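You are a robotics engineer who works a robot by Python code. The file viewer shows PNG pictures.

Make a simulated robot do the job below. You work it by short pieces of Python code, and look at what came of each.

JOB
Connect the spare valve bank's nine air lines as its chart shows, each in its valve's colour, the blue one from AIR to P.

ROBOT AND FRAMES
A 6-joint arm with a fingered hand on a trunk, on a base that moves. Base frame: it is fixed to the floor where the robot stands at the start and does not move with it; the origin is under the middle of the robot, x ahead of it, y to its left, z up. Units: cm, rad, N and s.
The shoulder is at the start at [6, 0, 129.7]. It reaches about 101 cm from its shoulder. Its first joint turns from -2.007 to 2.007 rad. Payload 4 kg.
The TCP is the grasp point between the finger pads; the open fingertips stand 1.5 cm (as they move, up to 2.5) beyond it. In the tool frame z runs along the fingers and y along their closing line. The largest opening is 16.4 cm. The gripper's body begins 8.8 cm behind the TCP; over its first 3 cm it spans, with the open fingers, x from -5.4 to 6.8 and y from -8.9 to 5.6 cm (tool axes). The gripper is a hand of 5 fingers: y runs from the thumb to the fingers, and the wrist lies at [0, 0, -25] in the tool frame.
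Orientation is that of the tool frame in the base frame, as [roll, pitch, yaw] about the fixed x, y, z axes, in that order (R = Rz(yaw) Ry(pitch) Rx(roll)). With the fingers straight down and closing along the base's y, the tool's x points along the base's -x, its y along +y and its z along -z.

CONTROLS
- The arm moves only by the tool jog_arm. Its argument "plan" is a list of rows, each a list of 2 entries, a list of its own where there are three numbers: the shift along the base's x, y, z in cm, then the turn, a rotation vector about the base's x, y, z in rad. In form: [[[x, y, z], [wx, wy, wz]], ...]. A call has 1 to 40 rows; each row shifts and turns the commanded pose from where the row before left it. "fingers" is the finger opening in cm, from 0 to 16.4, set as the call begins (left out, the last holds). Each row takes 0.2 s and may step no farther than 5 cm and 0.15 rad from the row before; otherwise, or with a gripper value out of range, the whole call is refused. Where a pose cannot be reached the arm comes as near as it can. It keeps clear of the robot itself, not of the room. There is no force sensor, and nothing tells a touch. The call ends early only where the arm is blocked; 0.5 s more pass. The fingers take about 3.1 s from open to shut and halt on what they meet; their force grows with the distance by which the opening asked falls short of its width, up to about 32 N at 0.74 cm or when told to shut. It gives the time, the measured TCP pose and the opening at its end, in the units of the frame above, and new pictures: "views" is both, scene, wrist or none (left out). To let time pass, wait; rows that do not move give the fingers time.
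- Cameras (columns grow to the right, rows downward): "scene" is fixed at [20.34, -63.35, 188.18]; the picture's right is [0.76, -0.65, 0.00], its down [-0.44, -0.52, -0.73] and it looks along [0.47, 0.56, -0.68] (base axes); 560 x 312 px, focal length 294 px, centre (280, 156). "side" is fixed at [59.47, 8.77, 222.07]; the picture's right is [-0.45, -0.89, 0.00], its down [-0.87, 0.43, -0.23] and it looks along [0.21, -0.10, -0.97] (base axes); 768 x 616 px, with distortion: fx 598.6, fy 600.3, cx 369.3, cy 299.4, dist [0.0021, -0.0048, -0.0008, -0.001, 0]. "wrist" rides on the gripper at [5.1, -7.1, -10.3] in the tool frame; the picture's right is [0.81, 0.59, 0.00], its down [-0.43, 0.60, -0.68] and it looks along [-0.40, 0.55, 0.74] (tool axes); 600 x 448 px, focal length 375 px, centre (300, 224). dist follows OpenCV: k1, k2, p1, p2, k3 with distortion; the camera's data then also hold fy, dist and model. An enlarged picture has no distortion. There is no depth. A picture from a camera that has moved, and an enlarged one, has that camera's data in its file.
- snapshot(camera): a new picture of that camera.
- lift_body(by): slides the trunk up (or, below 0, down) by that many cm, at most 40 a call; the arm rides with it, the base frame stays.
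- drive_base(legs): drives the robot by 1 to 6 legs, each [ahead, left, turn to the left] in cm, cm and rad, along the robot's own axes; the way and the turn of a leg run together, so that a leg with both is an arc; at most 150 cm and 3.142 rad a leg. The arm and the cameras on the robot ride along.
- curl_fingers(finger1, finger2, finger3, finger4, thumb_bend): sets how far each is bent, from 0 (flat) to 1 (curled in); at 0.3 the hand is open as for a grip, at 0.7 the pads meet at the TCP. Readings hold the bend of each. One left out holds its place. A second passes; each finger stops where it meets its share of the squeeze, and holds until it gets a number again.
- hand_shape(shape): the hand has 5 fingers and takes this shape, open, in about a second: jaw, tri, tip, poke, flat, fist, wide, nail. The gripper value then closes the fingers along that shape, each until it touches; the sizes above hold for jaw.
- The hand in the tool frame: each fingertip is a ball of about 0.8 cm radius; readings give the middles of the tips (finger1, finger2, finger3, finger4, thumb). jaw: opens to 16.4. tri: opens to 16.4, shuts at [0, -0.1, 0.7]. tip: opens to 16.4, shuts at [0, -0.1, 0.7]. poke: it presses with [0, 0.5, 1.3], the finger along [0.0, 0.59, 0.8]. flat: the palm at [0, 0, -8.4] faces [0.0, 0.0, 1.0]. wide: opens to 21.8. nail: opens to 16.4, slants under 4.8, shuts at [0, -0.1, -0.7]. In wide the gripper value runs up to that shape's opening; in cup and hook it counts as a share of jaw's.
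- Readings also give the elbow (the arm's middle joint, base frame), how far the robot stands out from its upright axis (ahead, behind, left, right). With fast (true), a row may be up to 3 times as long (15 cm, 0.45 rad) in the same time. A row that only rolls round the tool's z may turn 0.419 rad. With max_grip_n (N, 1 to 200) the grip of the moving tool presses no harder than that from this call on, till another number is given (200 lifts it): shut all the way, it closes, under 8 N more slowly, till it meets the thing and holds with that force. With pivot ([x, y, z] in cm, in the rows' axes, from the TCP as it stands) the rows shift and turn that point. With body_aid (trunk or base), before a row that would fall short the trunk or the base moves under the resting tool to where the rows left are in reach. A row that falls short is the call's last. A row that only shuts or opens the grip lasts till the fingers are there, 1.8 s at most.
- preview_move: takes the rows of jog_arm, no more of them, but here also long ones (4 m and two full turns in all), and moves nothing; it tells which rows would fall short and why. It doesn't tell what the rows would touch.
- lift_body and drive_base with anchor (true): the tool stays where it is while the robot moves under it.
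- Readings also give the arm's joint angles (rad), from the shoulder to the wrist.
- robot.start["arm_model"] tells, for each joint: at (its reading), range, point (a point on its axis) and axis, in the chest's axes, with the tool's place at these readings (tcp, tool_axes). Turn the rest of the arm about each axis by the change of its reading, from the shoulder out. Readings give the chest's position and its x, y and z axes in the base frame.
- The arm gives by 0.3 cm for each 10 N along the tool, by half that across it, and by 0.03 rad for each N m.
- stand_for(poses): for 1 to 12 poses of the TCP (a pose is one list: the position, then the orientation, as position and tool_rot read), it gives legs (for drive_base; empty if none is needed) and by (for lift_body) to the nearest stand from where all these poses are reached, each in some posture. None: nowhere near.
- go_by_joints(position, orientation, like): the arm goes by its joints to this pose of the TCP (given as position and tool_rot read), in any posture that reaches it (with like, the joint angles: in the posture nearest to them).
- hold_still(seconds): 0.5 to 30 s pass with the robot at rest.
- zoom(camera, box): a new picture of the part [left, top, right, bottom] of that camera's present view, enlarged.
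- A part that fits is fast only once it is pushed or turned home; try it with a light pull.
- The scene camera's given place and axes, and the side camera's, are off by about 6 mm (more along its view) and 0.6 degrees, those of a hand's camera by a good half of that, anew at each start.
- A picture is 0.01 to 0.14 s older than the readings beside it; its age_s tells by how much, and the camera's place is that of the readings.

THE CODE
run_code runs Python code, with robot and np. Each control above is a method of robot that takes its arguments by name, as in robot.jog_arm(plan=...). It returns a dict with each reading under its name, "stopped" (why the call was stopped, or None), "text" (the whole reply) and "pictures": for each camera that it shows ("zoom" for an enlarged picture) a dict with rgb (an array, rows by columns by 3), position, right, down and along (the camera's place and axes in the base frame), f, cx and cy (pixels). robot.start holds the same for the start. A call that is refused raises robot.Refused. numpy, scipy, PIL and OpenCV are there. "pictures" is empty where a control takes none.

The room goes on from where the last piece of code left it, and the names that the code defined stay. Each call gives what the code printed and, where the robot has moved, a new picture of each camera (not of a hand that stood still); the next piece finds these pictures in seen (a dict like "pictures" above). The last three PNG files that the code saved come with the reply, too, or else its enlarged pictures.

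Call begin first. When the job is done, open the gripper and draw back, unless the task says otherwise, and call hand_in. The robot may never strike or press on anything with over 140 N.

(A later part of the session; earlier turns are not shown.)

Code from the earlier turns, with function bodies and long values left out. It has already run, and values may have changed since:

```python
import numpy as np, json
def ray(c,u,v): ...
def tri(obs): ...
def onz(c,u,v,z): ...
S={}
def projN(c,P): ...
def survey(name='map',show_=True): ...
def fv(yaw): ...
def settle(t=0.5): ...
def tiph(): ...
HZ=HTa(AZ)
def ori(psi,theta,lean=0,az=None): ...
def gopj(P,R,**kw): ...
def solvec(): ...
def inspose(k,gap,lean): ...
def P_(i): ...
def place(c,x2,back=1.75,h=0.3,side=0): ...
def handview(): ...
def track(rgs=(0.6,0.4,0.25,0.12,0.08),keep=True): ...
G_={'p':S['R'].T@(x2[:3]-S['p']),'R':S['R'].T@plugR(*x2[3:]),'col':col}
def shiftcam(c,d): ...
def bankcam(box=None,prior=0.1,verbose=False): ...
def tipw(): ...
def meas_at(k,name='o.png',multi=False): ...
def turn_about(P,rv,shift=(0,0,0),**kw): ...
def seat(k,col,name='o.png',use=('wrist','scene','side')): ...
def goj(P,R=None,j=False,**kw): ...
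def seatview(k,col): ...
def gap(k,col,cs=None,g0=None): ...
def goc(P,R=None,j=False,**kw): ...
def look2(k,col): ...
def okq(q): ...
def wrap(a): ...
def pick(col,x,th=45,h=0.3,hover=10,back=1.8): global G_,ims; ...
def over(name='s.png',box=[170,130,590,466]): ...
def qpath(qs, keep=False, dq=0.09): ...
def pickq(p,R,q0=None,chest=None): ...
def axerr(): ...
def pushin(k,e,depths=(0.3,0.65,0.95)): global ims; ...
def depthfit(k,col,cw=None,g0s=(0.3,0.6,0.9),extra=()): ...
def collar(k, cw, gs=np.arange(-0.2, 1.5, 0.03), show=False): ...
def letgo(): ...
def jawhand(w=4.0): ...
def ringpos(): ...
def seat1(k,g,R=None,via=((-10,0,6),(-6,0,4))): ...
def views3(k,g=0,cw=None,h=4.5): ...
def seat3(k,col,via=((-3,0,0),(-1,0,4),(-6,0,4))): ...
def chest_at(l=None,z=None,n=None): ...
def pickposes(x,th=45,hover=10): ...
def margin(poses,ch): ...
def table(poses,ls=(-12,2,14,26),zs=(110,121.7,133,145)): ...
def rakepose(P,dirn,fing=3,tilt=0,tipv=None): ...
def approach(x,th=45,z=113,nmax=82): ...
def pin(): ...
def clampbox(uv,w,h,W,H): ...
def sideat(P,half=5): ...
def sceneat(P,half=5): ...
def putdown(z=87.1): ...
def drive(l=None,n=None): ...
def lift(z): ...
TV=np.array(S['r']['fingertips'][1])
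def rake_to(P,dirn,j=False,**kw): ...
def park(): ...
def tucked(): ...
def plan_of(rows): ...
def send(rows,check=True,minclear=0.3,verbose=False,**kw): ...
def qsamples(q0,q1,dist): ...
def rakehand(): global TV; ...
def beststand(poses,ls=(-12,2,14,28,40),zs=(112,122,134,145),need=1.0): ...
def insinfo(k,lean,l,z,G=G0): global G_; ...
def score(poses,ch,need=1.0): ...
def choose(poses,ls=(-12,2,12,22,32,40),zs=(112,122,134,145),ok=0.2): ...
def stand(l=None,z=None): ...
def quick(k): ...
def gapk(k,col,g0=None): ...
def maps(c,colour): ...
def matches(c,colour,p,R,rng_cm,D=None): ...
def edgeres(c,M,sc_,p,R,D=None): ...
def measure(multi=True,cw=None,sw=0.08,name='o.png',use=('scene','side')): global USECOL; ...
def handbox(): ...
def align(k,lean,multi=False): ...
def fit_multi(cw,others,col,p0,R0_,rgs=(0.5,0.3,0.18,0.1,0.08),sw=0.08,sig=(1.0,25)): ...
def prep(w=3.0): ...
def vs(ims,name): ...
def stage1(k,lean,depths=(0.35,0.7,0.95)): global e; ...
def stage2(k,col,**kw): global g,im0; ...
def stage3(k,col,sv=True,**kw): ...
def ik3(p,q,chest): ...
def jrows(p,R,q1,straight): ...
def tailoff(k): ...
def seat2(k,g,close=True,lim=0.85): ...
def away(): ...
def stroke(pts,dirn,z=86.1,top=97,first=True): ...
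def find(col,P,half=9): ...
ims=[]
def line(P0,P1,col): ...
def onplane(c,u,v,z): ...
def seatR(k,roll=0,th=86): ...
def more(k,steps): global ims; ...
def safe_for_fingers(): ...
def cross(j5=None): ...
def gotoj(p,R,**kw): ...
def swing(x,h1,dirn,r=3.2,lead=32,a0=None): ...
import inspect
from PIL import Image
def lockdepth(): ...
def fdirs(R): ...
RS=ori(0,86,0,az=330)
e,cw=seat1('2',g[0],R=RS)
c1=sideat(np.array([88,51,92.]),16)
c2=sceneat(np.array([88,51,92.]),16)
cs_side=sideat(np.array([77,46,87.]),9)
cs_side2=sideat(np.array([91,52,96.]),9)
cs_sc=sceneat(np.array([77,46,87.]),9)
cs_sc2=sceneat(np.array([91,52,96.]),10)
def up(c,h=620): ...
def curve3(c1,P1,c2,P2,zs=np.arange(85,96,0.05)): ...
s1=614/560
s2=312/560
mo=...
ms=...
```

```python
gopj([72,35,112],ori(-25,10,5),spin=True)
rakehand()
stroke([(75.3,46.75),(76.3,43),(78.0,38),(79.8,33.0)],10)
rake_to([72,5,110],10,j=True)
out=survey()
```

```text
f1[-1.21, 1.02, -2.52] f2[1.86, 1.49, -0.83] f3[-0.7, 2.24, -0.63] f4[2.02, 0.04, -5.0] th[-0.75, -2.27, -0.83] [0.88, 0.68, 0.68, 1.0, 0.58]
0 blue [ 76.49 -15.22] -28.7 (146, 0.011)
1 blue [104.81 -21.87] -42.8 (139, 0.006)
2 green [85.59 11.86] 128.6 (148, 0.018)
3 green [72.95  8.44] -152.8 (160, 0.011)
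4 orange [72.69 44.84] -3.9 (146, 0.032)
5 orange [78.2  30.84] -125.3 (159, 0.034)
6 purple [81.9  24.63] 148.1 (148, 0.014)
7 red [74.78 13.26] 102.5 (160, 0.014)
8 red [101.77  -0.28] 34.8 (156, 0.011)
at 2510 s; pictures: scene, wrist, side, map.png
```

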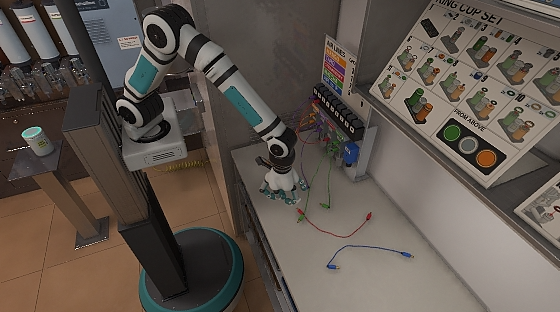

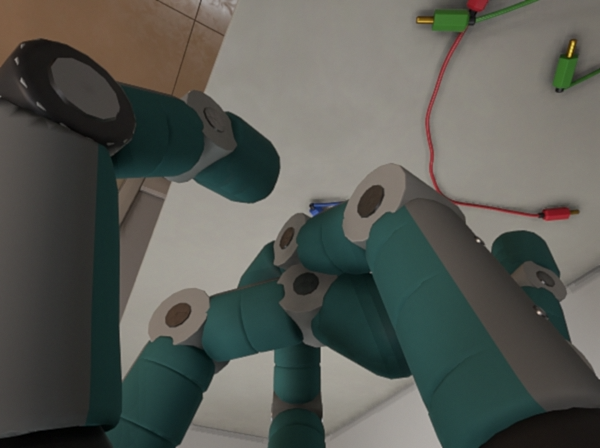

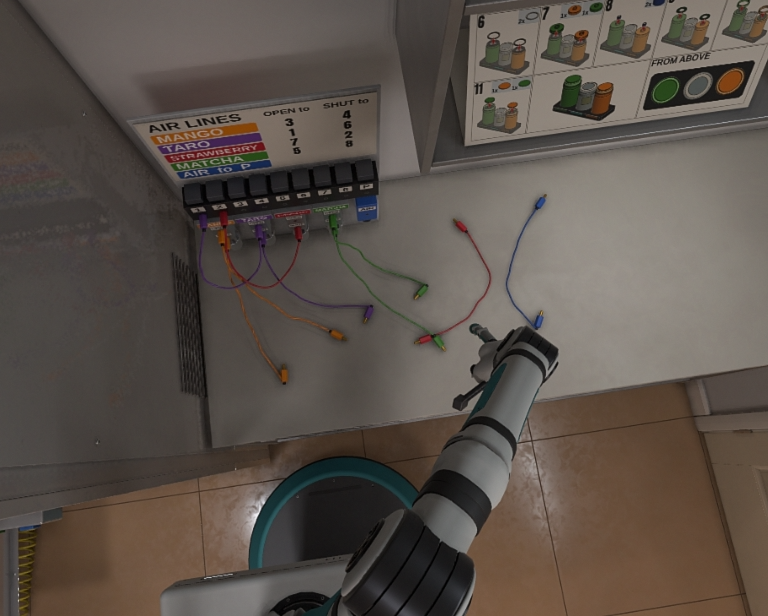

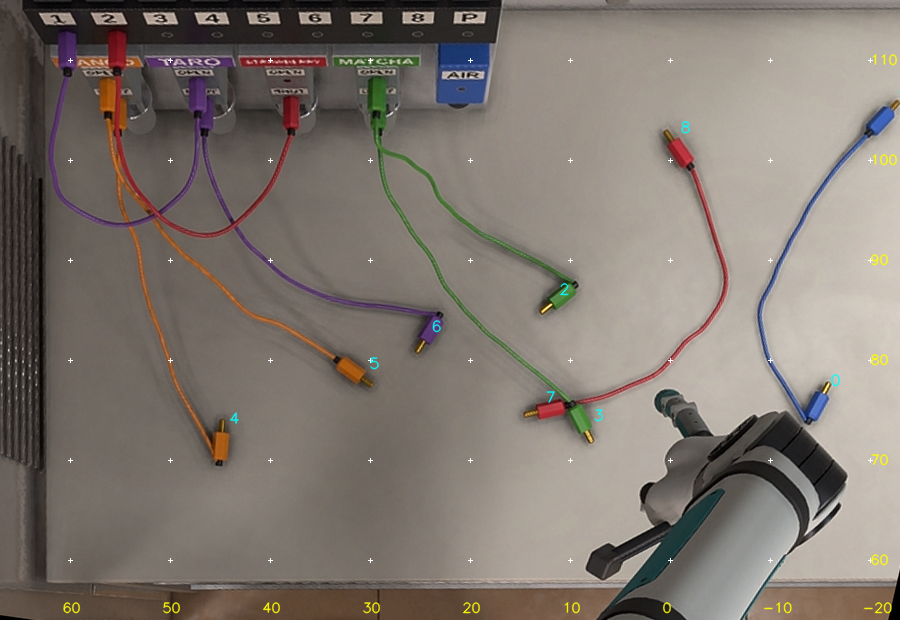

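```python
x=P_(5)
cA=sideat(np.array([88,40,98.]),24)
rake_to([72,35,122],10,j=True);settle()
cB=sceneat(np.array([88,40,98.]),22)
vs([np.hstack([up(cA,560),up(cB,560)])],'o.png')
```

```text
at 2513 s; pictures: scene, wrist, side, o.png
```

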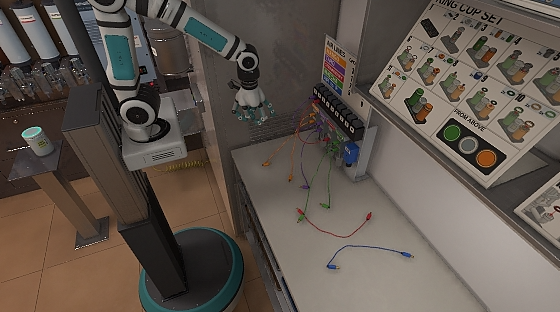

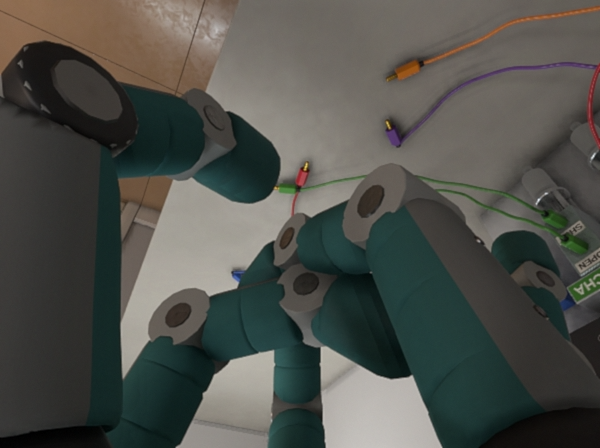

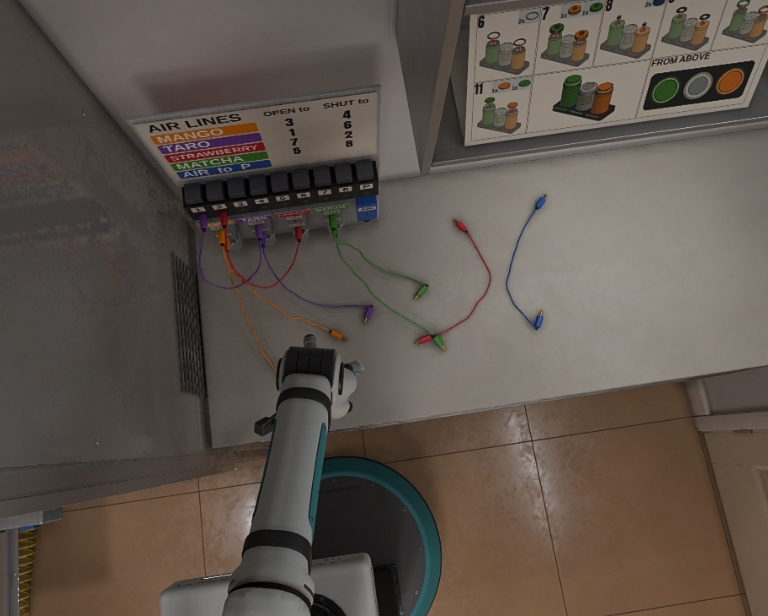

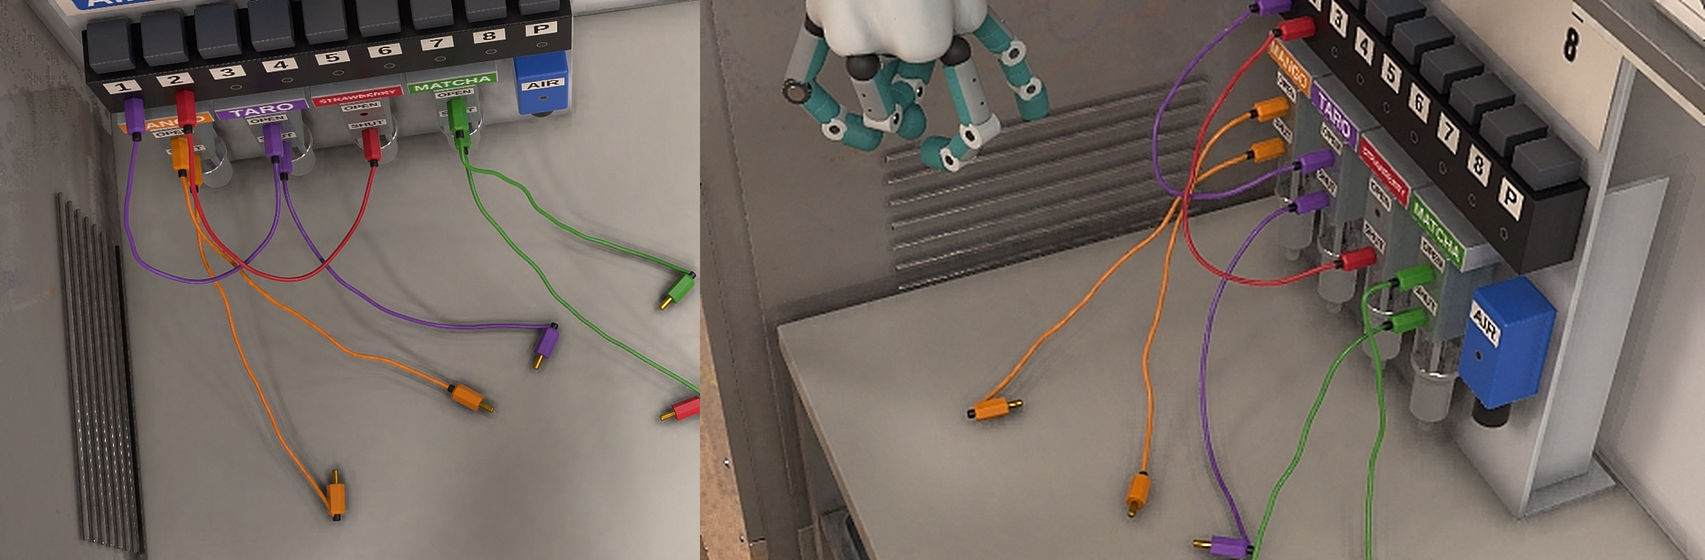

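```python
def cables(cA,cB,cols=('red','purple','orange','green','blue'),box=((66,98),(5,62),(85,116)),st=0.3):
    Gd=np.stack(np.meshgrid(*[np.arange(a,b,st) for a,b in box],indexing='ij'),-1).reshape(-1,3);out={}
    uv=[np.round(projN(c,Gd)[0]).astype(int) for c in (cA,cB)]
    for col in cols:
        ok=np.ones(len(Gd),bool)
        for c,u in zip((cA,cB),uv):
            m=maps(c,col)[0]>0.5;h,w=m.shape;ins=(u[:,0]>=0)&(u[:,0]<w)&(u[:,1]>=0)&(u[:,1]<h)
            ok&=ins;ok[ok]&=m[u[ok,1],u[ok,0]]
        out[col]=Gd[ok]
    return out
def handsph(p,R):
    return [('palm',p+R@[0,0,-10.5],5.4),('neck',p+R@[0,0,-17],4.3),('wrist',p+R@[0,0,-25],5.5),('cam',p+R@[5.1,-7.1,-11],1.8),('stalk',p+R@[3.5,-5,-14],1.2),('thumb',p+R@[0,-6,-5],1.3)]
def cabclear(p,R,CB):
    o={}
    for col,Q in CB.items():
        if len(Q):
            d=[(round(float(np.linalg.norm(Q-c,axis=1).min()-r),1),n) for n,c,r in handsph(p,R)];o[col]=min(d)
    return o
CB=cables(cA,cB);print({k:len(v) for k,v in CB.items()})
for col in ('red','purple'):
    Q=CB[col]
    for l in range(36,60,2):
        m=Q[np.abs(Q[:,1]-l)<0.2]
        if len(m): print(col,l,m[m[:,0].argmin()].round(1),end='; ')
    print()
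for hd in (-125,-115,-105,-95):
    xx=x.copy();C=x[:3]-3.3*fv(x[3]);xx[3]=hd;xx[:3]=C+3.3*fv(hd)
    print(hd,[cabclear(p,R,CB) for p,R in pickposes(xx)],round(score(pickposes(xx),S['chest']),2),[(n,c.round(1)) for n,c,r in handsph(*pickposes(xx)[0]) if n in('cam','wrist')])
over()
```

```text
{'red': 1106, 'purple': 1572, 'orange': 3867, 'green': 429, 'blue': 0}
red 36 [ 97.8  35.9 100.9]; red 38 [ 86.4  38.  115.6]; red 40 [ 86.4  40.1 110.2]; red 42 [ 86.7  41.9 106.3]; red 44 [ 87.3  44.  103.9]; red 46 [ 88.5  46.1 100.6]; red 48 [ 89.4  47.9 100. ]; red 50 [ 91.5  50.  100.9]; red 52 [95.1 52.1 87.4]; red 54 [97.5 53.9 85. ]; 
purple 36 [ 81.   35.9 114.7]; purple 38 [ 83.4  38.  109.9]; purple 40 [88.5 40.1 92.5]; purple 42 [ 89.1  41.9 104.8]; purple 44 [ 87.3  44.  115. ]; purple 46 [ 87.   46.1 111.7]; purple 48 [ 87.   47.9 109. ]; purple 50 [ 87.9  50.  104.8]; purple 52 [ 88.8  52.1 101.2]; purple 54 [ 89.4  53.9 101.2]; purple 56 [90.6 56.  99.7]; purple 58 [93.  58.1 92.8]; 
-125 [{'red': (-2.6, 'wrist'), 'purple': (-2.7, 'wrist'), 'orange': (-5.1, 'palm'), 'green': (5.0, 'cam')}, {'red': (-1.4, 'neck'), 'purple': (-1.9, 'wrist'), 'orange': (-3.4, 'palm'), 'green': (7.0, 'cam')}] 0.17 [('wrist', array([ 86.7,  47.7, 103.6])), ('cam', array([88.4, 33. , 96.4]))]
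-115 [{'red': (-0.3, 'wrist'), 'purple': (-1.3, 'wrist'), 'orange': (-4.6, 'palm'), 'green': (6.1, 'cam')}, {'red': (0.1, 'palm'), 'purple': (-0.6, 'wrist'), 'orange': (-4.5, 'palm'), 'green': (8.4, 'cam')}] 0.28 [('wrist', array([ 84.1,  48.7, 103.6])), ('cam', array([88.3, 34.5, 96.4]))]
-105 [{'red': (2.2, 'wrist'), 'purple': (-0.7, 'thumb'), 'orange': (-3.8, 'palm'), 'green': (7.4, 'cam')}, {'red': (-0.8, 'stalk'), 'purple': (-0.2, 'stalk'), 'orange': (-4.8, 'palm'), 'green': (9.9, 'cam')}] 0.38 [('wrist', array([ 81.5,  49.1, 103.6])), ('cam', array([88. , 35.9, 96.4]))]
-95 [{'red': (3.3, 'cam'), 'purple': (-0.4, 'thumb'), 'orange': (-2.9, 'palm'), 'green': (8.9, 'cam')}, {'red': (0.4, 'stalk'), 'purple': (-0.3, 'cam'), 'orange': (-4.0, 'palm'), 'green': (11.2, 'thumb')}] 0.49 [('wrist', array([ 78.7,  49.1, 103.6])), ('cam', array([87.5, 37.2, 96.4]))]
at 2513 s; pictures: s.png
```

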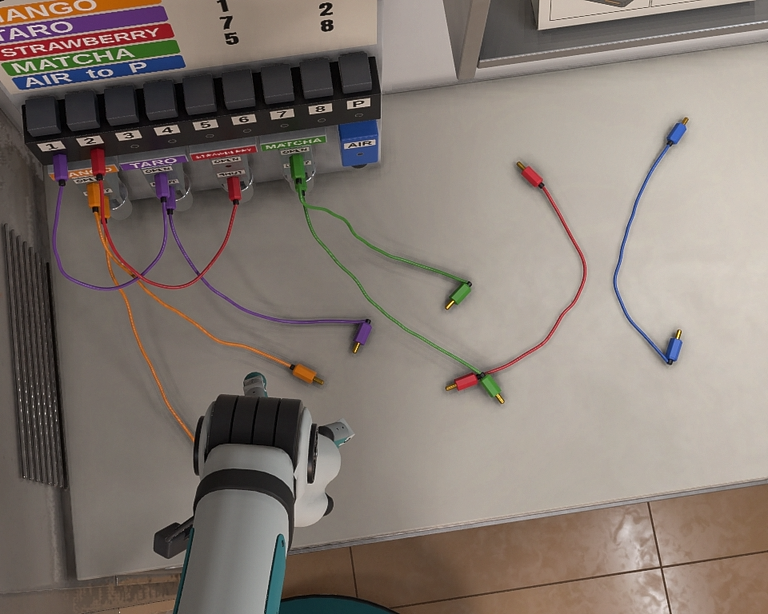

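```python
swing(x,-90,10)
rake_to([72,8,112],10,j=True)
x=find('orange',x[:2]);print(choose(pickposes(x)),[cabclear(p,R,CB) for p,R in pickposes(x)])
over()
```

```text
[77.  32.9] [78.1 31.1]
[(array([  79.6,   30.5, -104.6]), (162, 0.016))]
(None, np.float64(0.38)) [{'red': (2.1, 'wrist'), 'purple': (-0.8, 'thumb'), 'orange': (-3.9, 'palm'), 'green': (7.5, 'cam')}, {'red': (-1.0, 'stalk'), 'purple': (-0.1, 'stalk'), 'orange': (-4.9, 'palm'), 'green': (9.9, 'cam')}]
at 2526 s; pictures: scene, wrist, side, s.png
```

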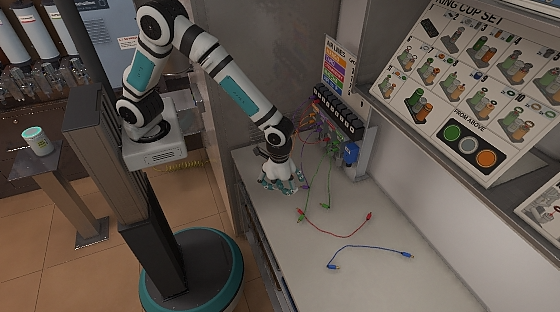

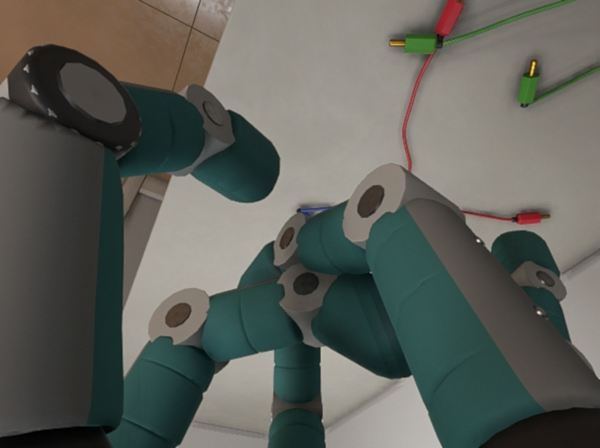

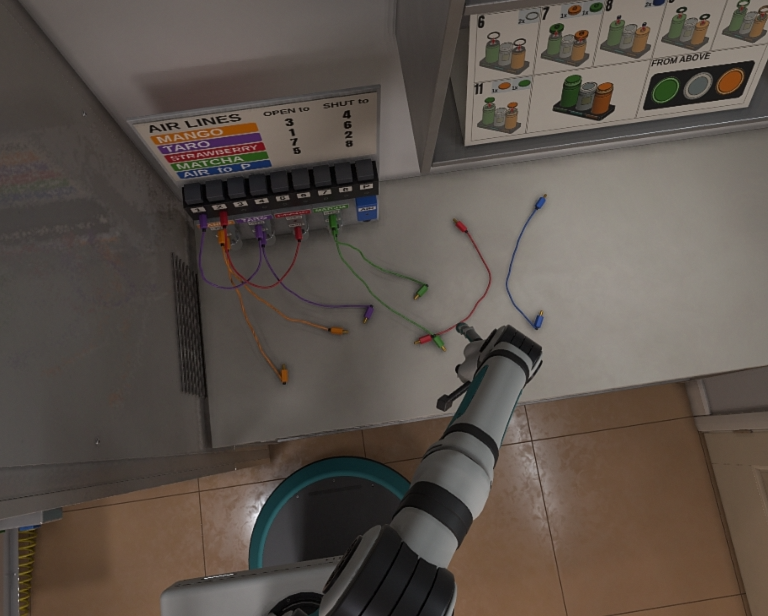

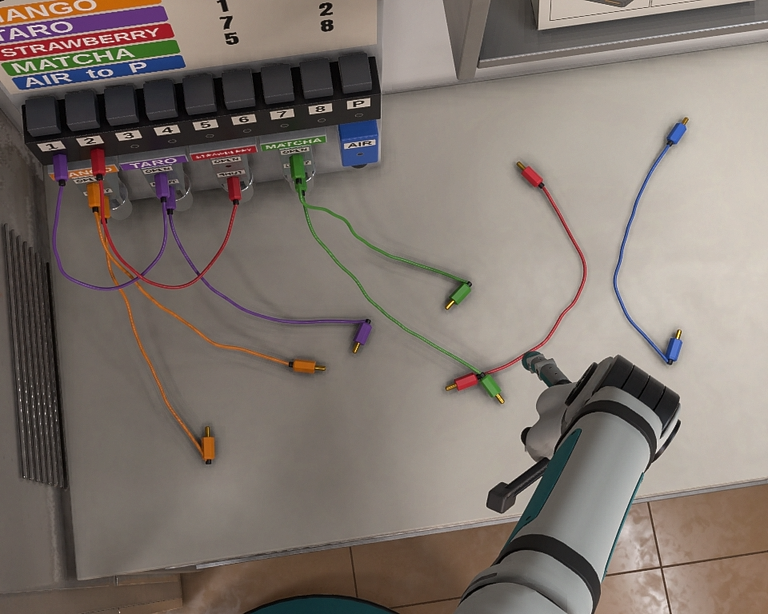

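```python
prep(3.0)
approach(x,z=104,nmax=75)
pick('orange',x);lockdepth()
```

```text
f1[-1.24, 0.97, -2.49] f2[1.79, 1.24, -0.85] f3[-0.87, 2.11, -0.79] f4[2.1, 0.15, -5.0] th[-0.72, -2.17, -0.74] [0.89, 0.69, 0.69, 1.0, 0.59]
crossed [ 0.033 -0.143 -0.34 ]
look [  79.72   30.55   85.84 -105.35   -0.39    0.8 ] (117, 0.004)
down [-0.29 -0.1  -0.14] f1[-1.19, 0.9, -2.79] f2[1.79, 1.24, -0.85] f3[-0.87, 2.11, -0.79] f4[2.2, 0.01, -5.18] th[-0.72, -2.17, -0.74]
closed f1[-1.19, 0.9, -2.79] f2[1.06, 0.81, -0.2] f3[-0.38, 2.07, 0.21] f4[2.2, 0.01, -5.18] th[-0.1, -0.39, 0.02]
lifted f1[-1.19, 0.9, -2.79] f2[0.96, 0.82, -0.13] f3[-0.58, 2.22, 0.34] f4[2.2, 0.01, -5.18] th[-0.11, -0.3, -0.12]
measure: face [78.92 30.15 89.94] axis [-0.236 -0.954 -0.184] | hand [0.34 1.05 2.  ] [0.57 0.07 0.82] alpha 35 [36, 58, 76] [ 0.03  0.01 -0.05]
dep 13.916739857262103
at 2566 s; pictures: scene, wrist, side, look.png, o.png
```

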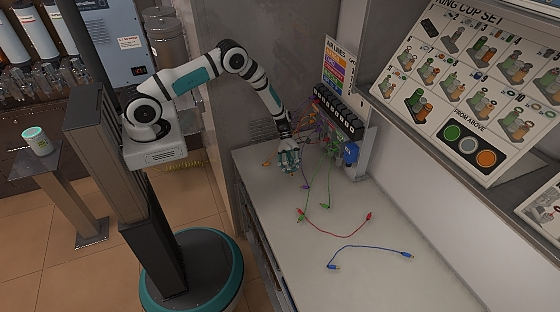

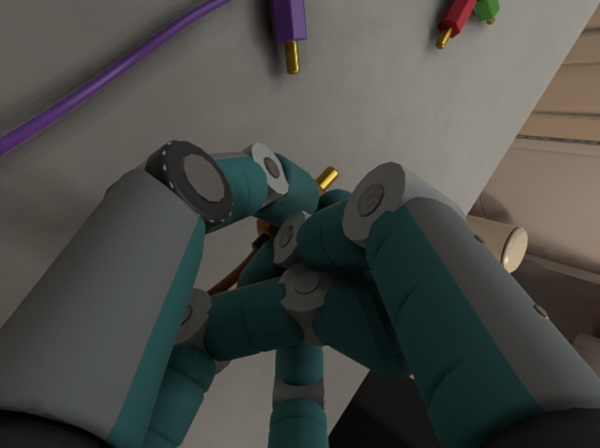

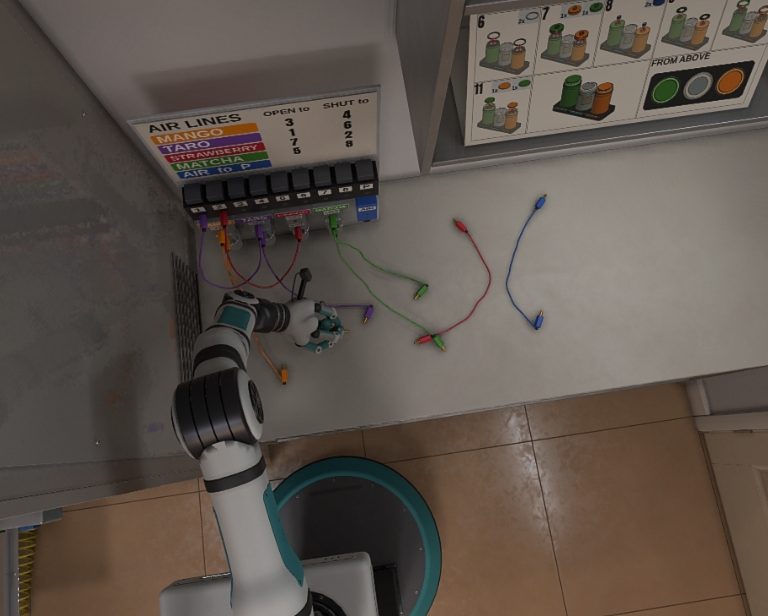

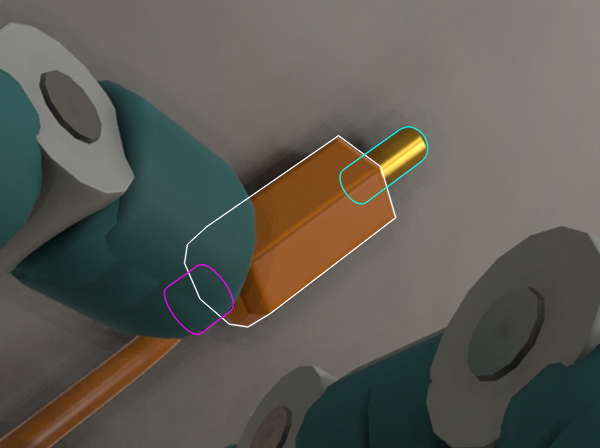

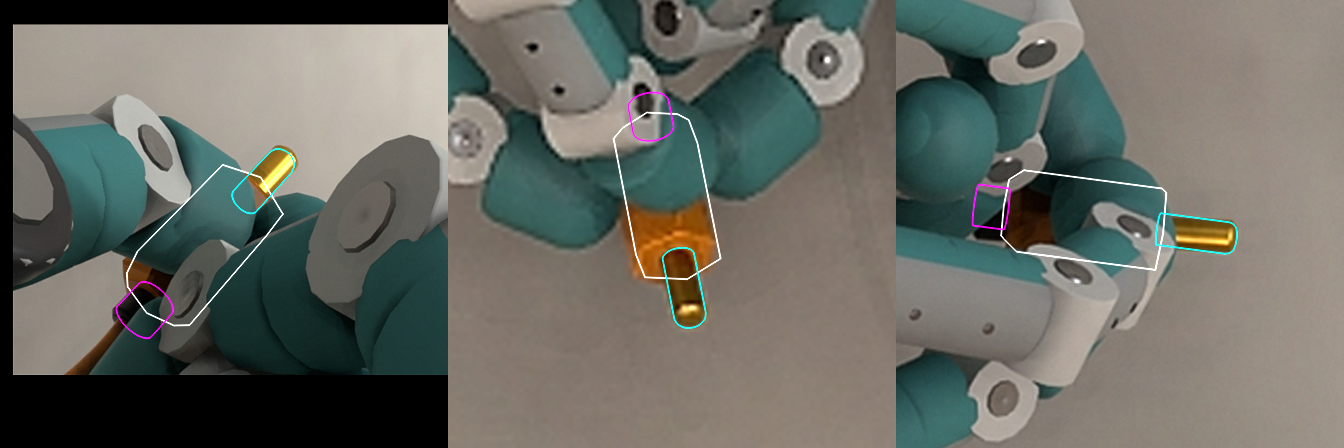

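```python
G_['dep']=None
gopj([79.5,33,97],ori(-80,45,5));print(S['q'])
gopj([81,37,106],ori(-50,45,5));print(S['q']);settle()
G_['R']=HZ@np.c_[[0.66,0,0.75],[0,1,0],[-0.75,0,0.66]] if False else G_['R']
measure();print(tiph());over()
```

```text
[-0.171  0.951  0.     1.833  1.826 -0.824  0.887]
[-0.188  0.639  0.     2.128  1.375 -0.646  0.857]
measure: face [ 81.32  34.69 104.81] axis [ 0.634 -0.768 -0.092] | hand [0.35 1.11 2.05] [0.64 0.02 0.77] alpha 39 [80, 99, 34] [-0.2   0.12 -0.01]
f1[-1.19, 0.9, -2.79] f2[0.96, 0.82, -0.13] f3[-0.58, 2.22, 0.34] f4[2.2, 0.01, -5.18] th[-0.1, -0.29, -0.16]
at 2569 s; pictures: scene, wrist, side, o.png, s.png
```

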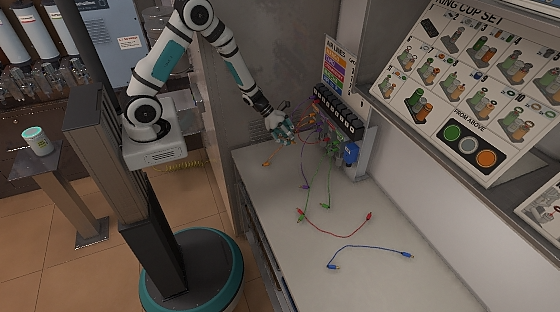

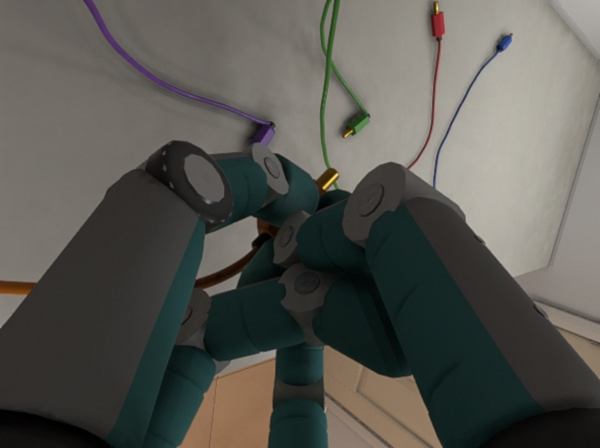

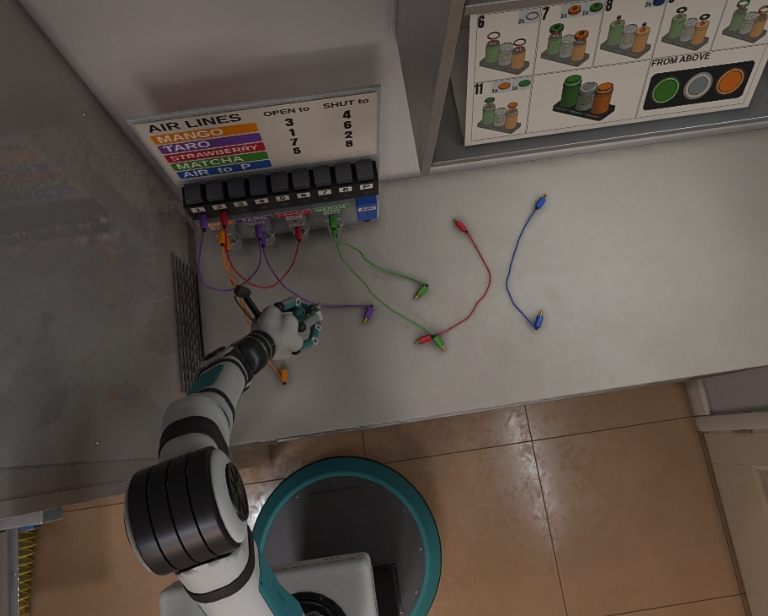

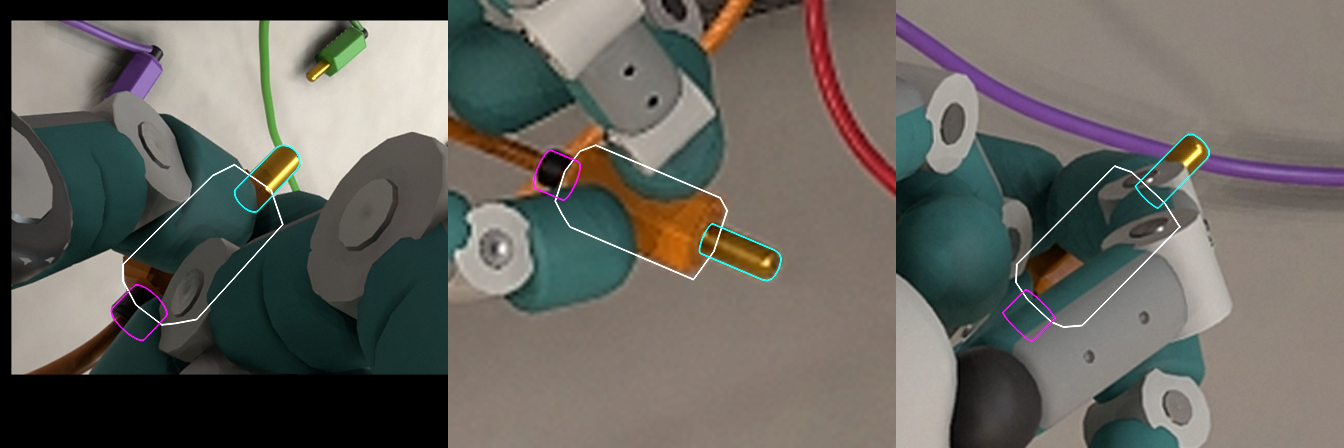

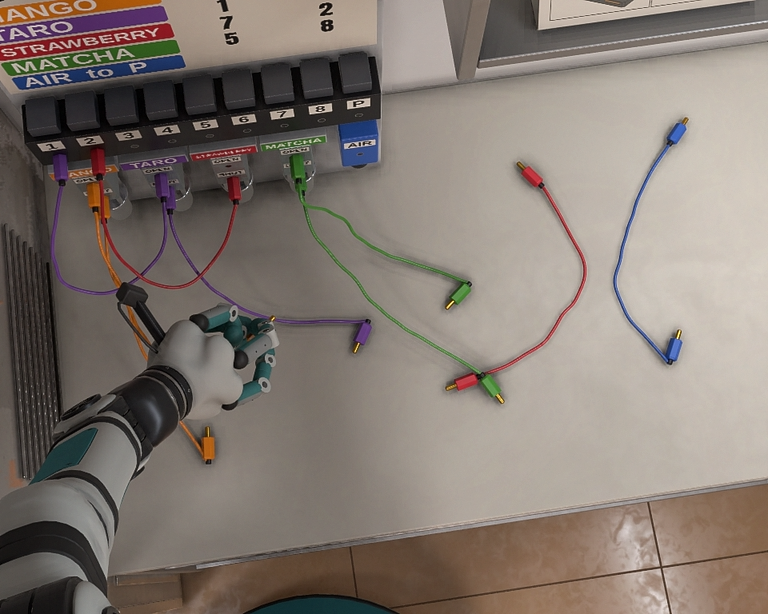

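```python
gopj([86,41,114],ori(-22,45,8));settle();measure();lockdepth();im1=np.hstack(G_['ims']);print(S['q'],tiph())
print([insinfo('3',ln,41,134,G_) for ln in (25,30,35)])
assert G_['score'][1]>40
p_,R_=inspose('3',7,30);gotoj(p_+[0,-1,1],R_);settle();measure(name=None);print(S['q'],tiph())
vs([im1[50:400],np.hstack(G_['ims'])[50:400]],'o.png');over()
```

```text
measure: face [ 87.53  39.12 112.66] axis [ 0.913 -0.395 -0.099] | hand [0.37 1.09 1.98] [0.63 0.04 0.77] alpha 39 [82, 79, 9] [-0.12 -0.04 -0.01]
dep 14.022424491897633
[-0.087  0.44   0.     2.164  0.815 -0.332  0.906] f1[-1.19, 0.9, -2.79] f2[0.96, 0.82, -0.13] f3[-0.58, 2.22, 0.34] f4[2.2, 0.01, -5.18] th[-0.1, -0.29, -0.16]
[(np.float64(0.41), np.float64(0.37), np.float64(4.9), np.float64(0.16), np.float64(7.4)), (np.float64(0.48), np.float64(0.45), np.float64(4.9), np.float64(0.16), np.float64(7.4)), (np.float64(0.55), np.float64(0.46), np.float64(4.9), np.float64(0.16), np.float64(7.4))]
measure: face [ 92.13  44.36 113.76] axis [ 1.    -0.013 -0.006] | hand [0.38 1.13 1.97] [0.63 0.05 0.77] alpha 40 [71, 15, 51] [-0.1   0.02 -0.05]
[ 0.098  0.538  0.     2.091  2.335  0.572 -0.862] f1[-1.19, 0.9, -2.79] f2[0.96, 0.82, -0.13] f3[-0.49, 2.09, 0.29] f4[2.2, 0.01, -5.18] th[-0.07, -0.21, -0.1]
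at 2576 s; pictures: scene, wrist, side, o.png, s.png
```

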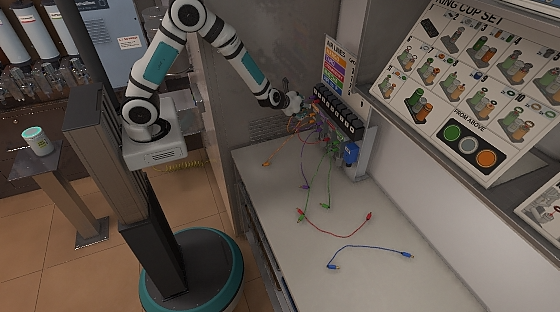

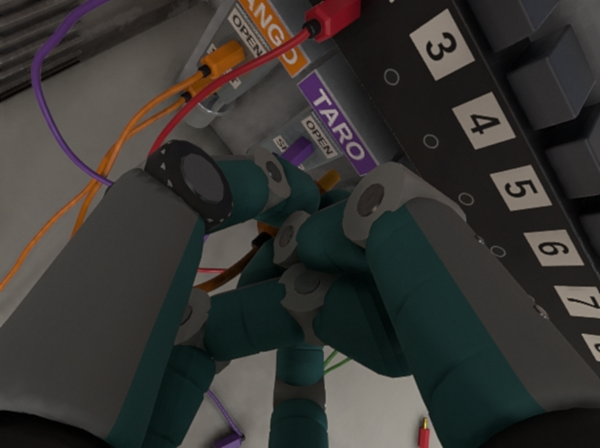

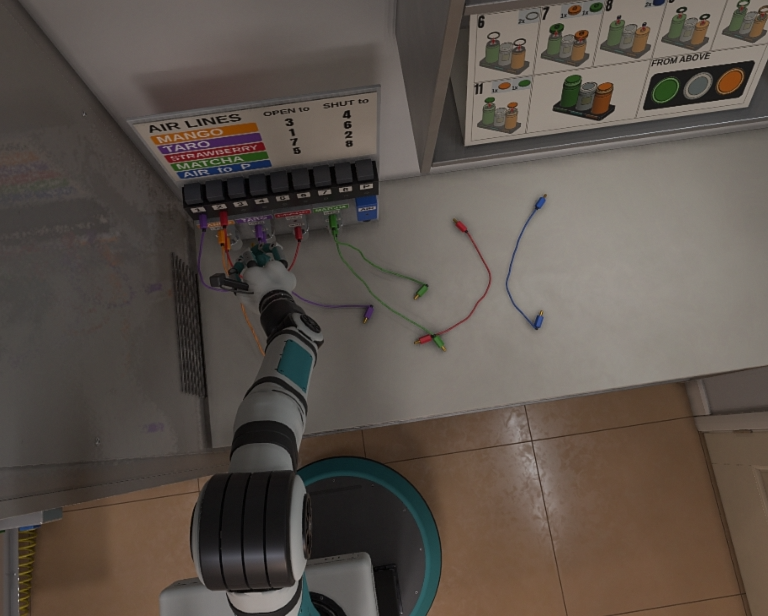

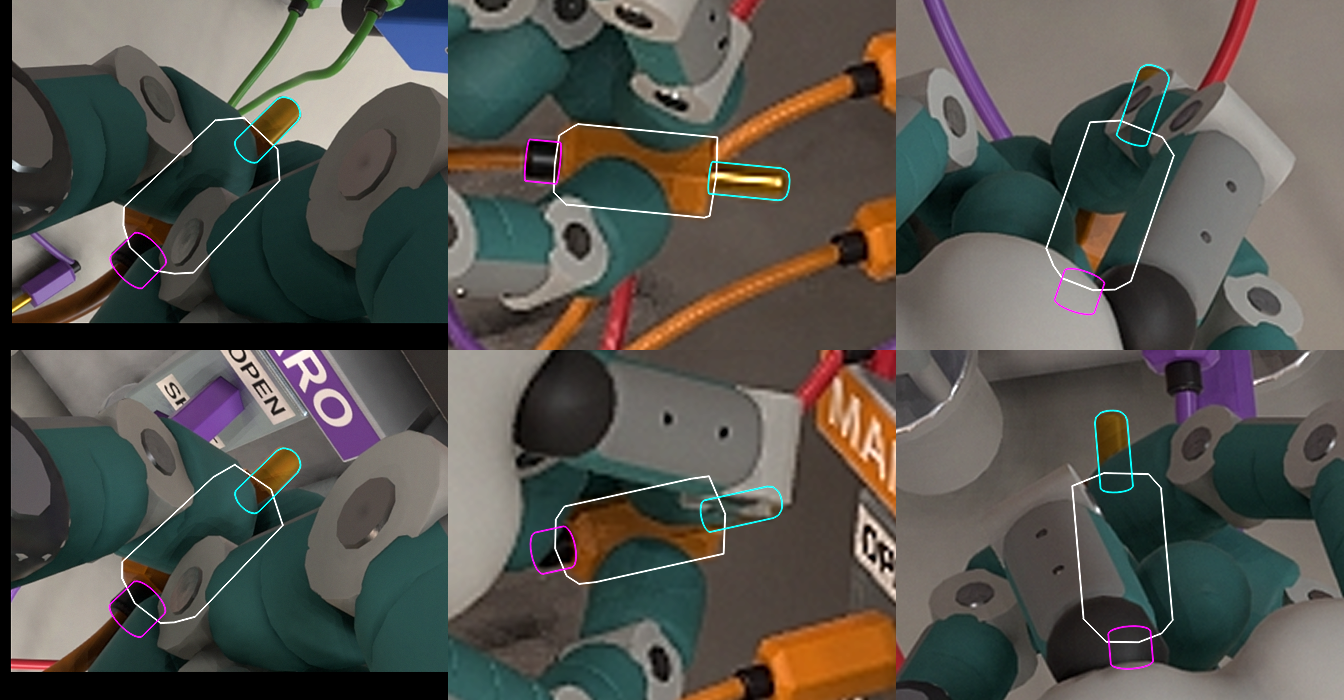

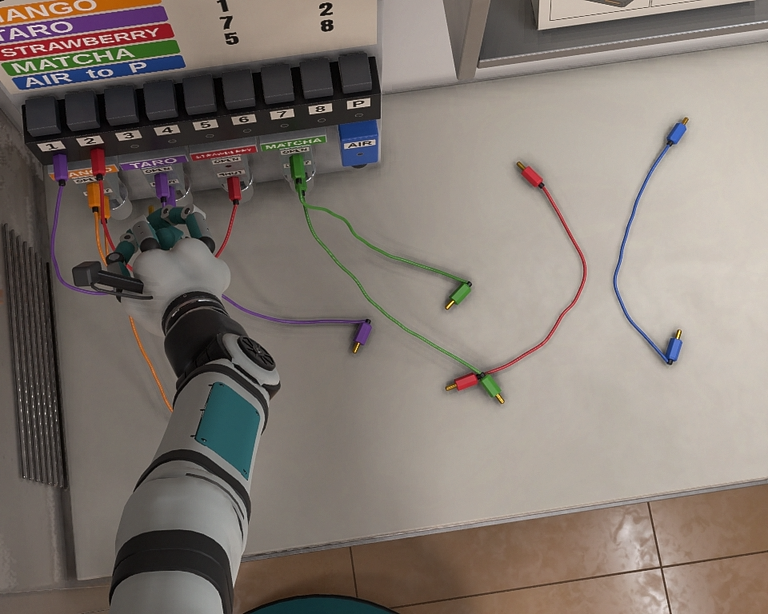

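```python
def stage1b(k,lean,depths=(0.35,0.7,1.0)):
    global e
    e=align(k,lean);im0=np.hstack(G_['ims']);Image.fromarray(im0).save('o.png')
    assert np.abs(e[1:]).max()<0.2 and np.abs(axerr()).max()<3
    pushin(k,e,depths=depths);vs([im0[80:380],np.hstack([ims[0][:300],ims[-1][:300],ims[-1][300:]])],'o.png')
stage1b('3',30)
```

```text
holes ['3'] [-0.05 -0.11 -0.03] 0.2
measure: face [ 95.02  45.31 112.84] axis [ 1.     0.011 -0.006] | hand [0.37 1.13 1.97] [0.63 0.05 0.78] alpha 39 [64, 21, 53] [-0.07  0.04  0.01]
  tip-hole [-4.32 -0.21 -0.03]
no holes
measure: face [ 97.65  45.46 113.04] axis [ 1.    -0.025  0.014] | hand [0.44 1.19 1.93] [0.64 0.07 0.76] alpha 40 [61, 39, 31] [-0.24 -0.03  0.12]
  tip-hole [-1.68 -0.11  0.2 ]
no holes
measure: face [ 98.97  45.61 112.76] axis [ 1.    -0.014 -0.001] | hand [0.45 1.22 1.92] [0.65 0.08 0.76] alpha 41 [39, 24, 17] [-0.18  0.01  0.05]
  tip-hole [-0.37  0.06 -0.1 ]
axis err [ 0.  -0.1  1. ] [ 0.066  0.681  0.     1.85   2.22   0.501 -0.74 ]
  hand depth [ 0.52  0.03 -0.05] dev [-0.11 -0.08 -0.02] f2[0.96, 0.82, -0.13] f3[-0.47, 2.36, 0.36] f4[2 ] th[0.02, -0.12, -0.08]
  hand depth [ 0.85 -0.   -0.06] dev [-0.13 -0.11 -0.02] f2[0.96, 0.82, -0.13] f3[-0.47, 2.36, 0.36] f4[2 ] th[0.02, -0.12, -0.08]
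  hand depth [ 1.07 -0.   -0.05] dev [-0.2  -0.11 -0.02] f2[0.96, 0.82, -0.13] f3[-0.54, 2.13, 0.38] f4[2  th[-0.01, -0.05, -0.07]
at 2585 s; pictures: scene, wrist, side, o.png
```

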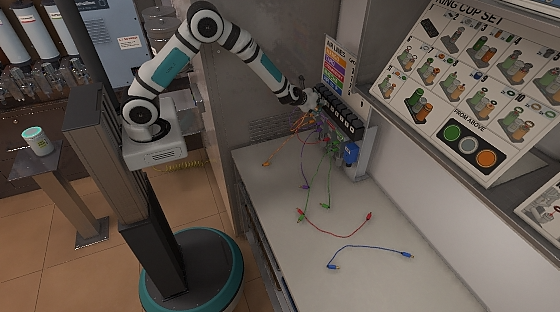

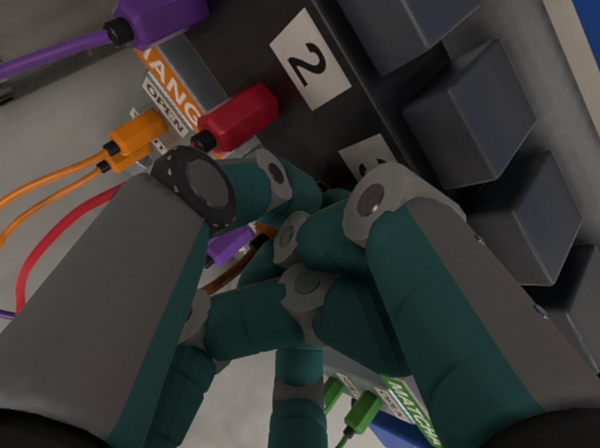

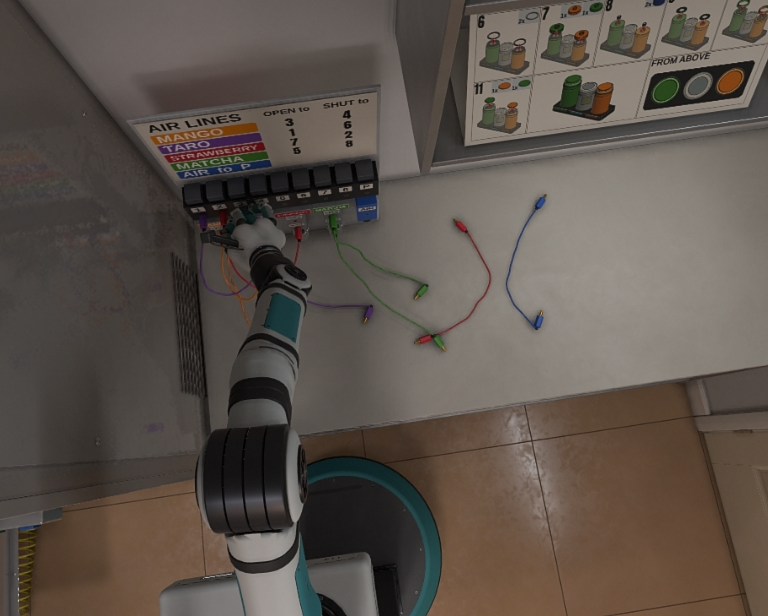

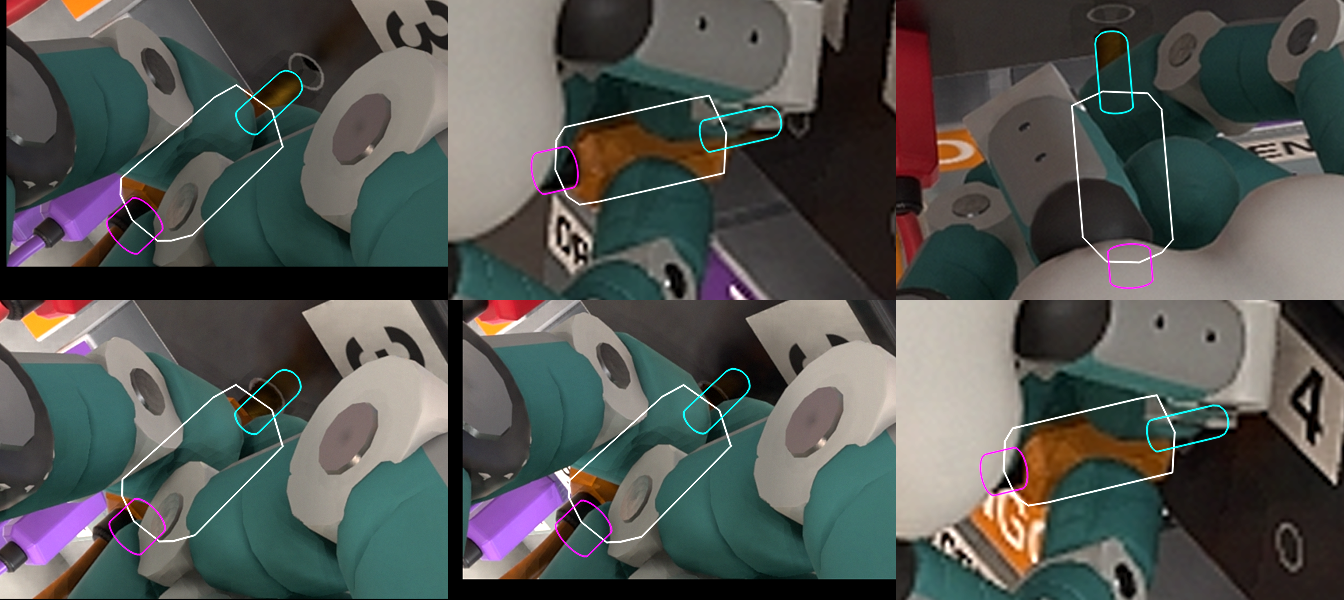

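```python
stage2('3','orange',R=RS)
```

```text
f1[-1.18, 0.96, -2.66] f2[1.61, 1.21, 0.32] f3[-0.83, 2.81, 0.46] f4[2.2, 0.01, -5.18] th[-0.67, -1.99, 0.34] [-0.26 -0.1  -0.13]
gap 3 (np.float64(0.54), 83, array([ -1.3,  -1.4, -13.6]))
holes ['SO'] [-0.07 -0.02 -0.04] 0.2
ring [-5.38 -0.12 -0.2 ] [-0.096  0.897  0.     2.005  0.101 -1.265  2.07 ]
holes ['SO'] [-0.07 -0.01 -0.04] 0.2
ring [-2.51  0.05  0.03] [-0.05 -0.14 -0.2 ] f1[2.66, -0.84, 0.62] f2[1.65, 2.21, 0.5] f3[-1.55, 2.21, 0.75] f4[-2.56, -0.77, 0.62] th[-0.03, -2.78, 0.75]
at 2614 s; pictures: scene, wrist, side, o.png
```

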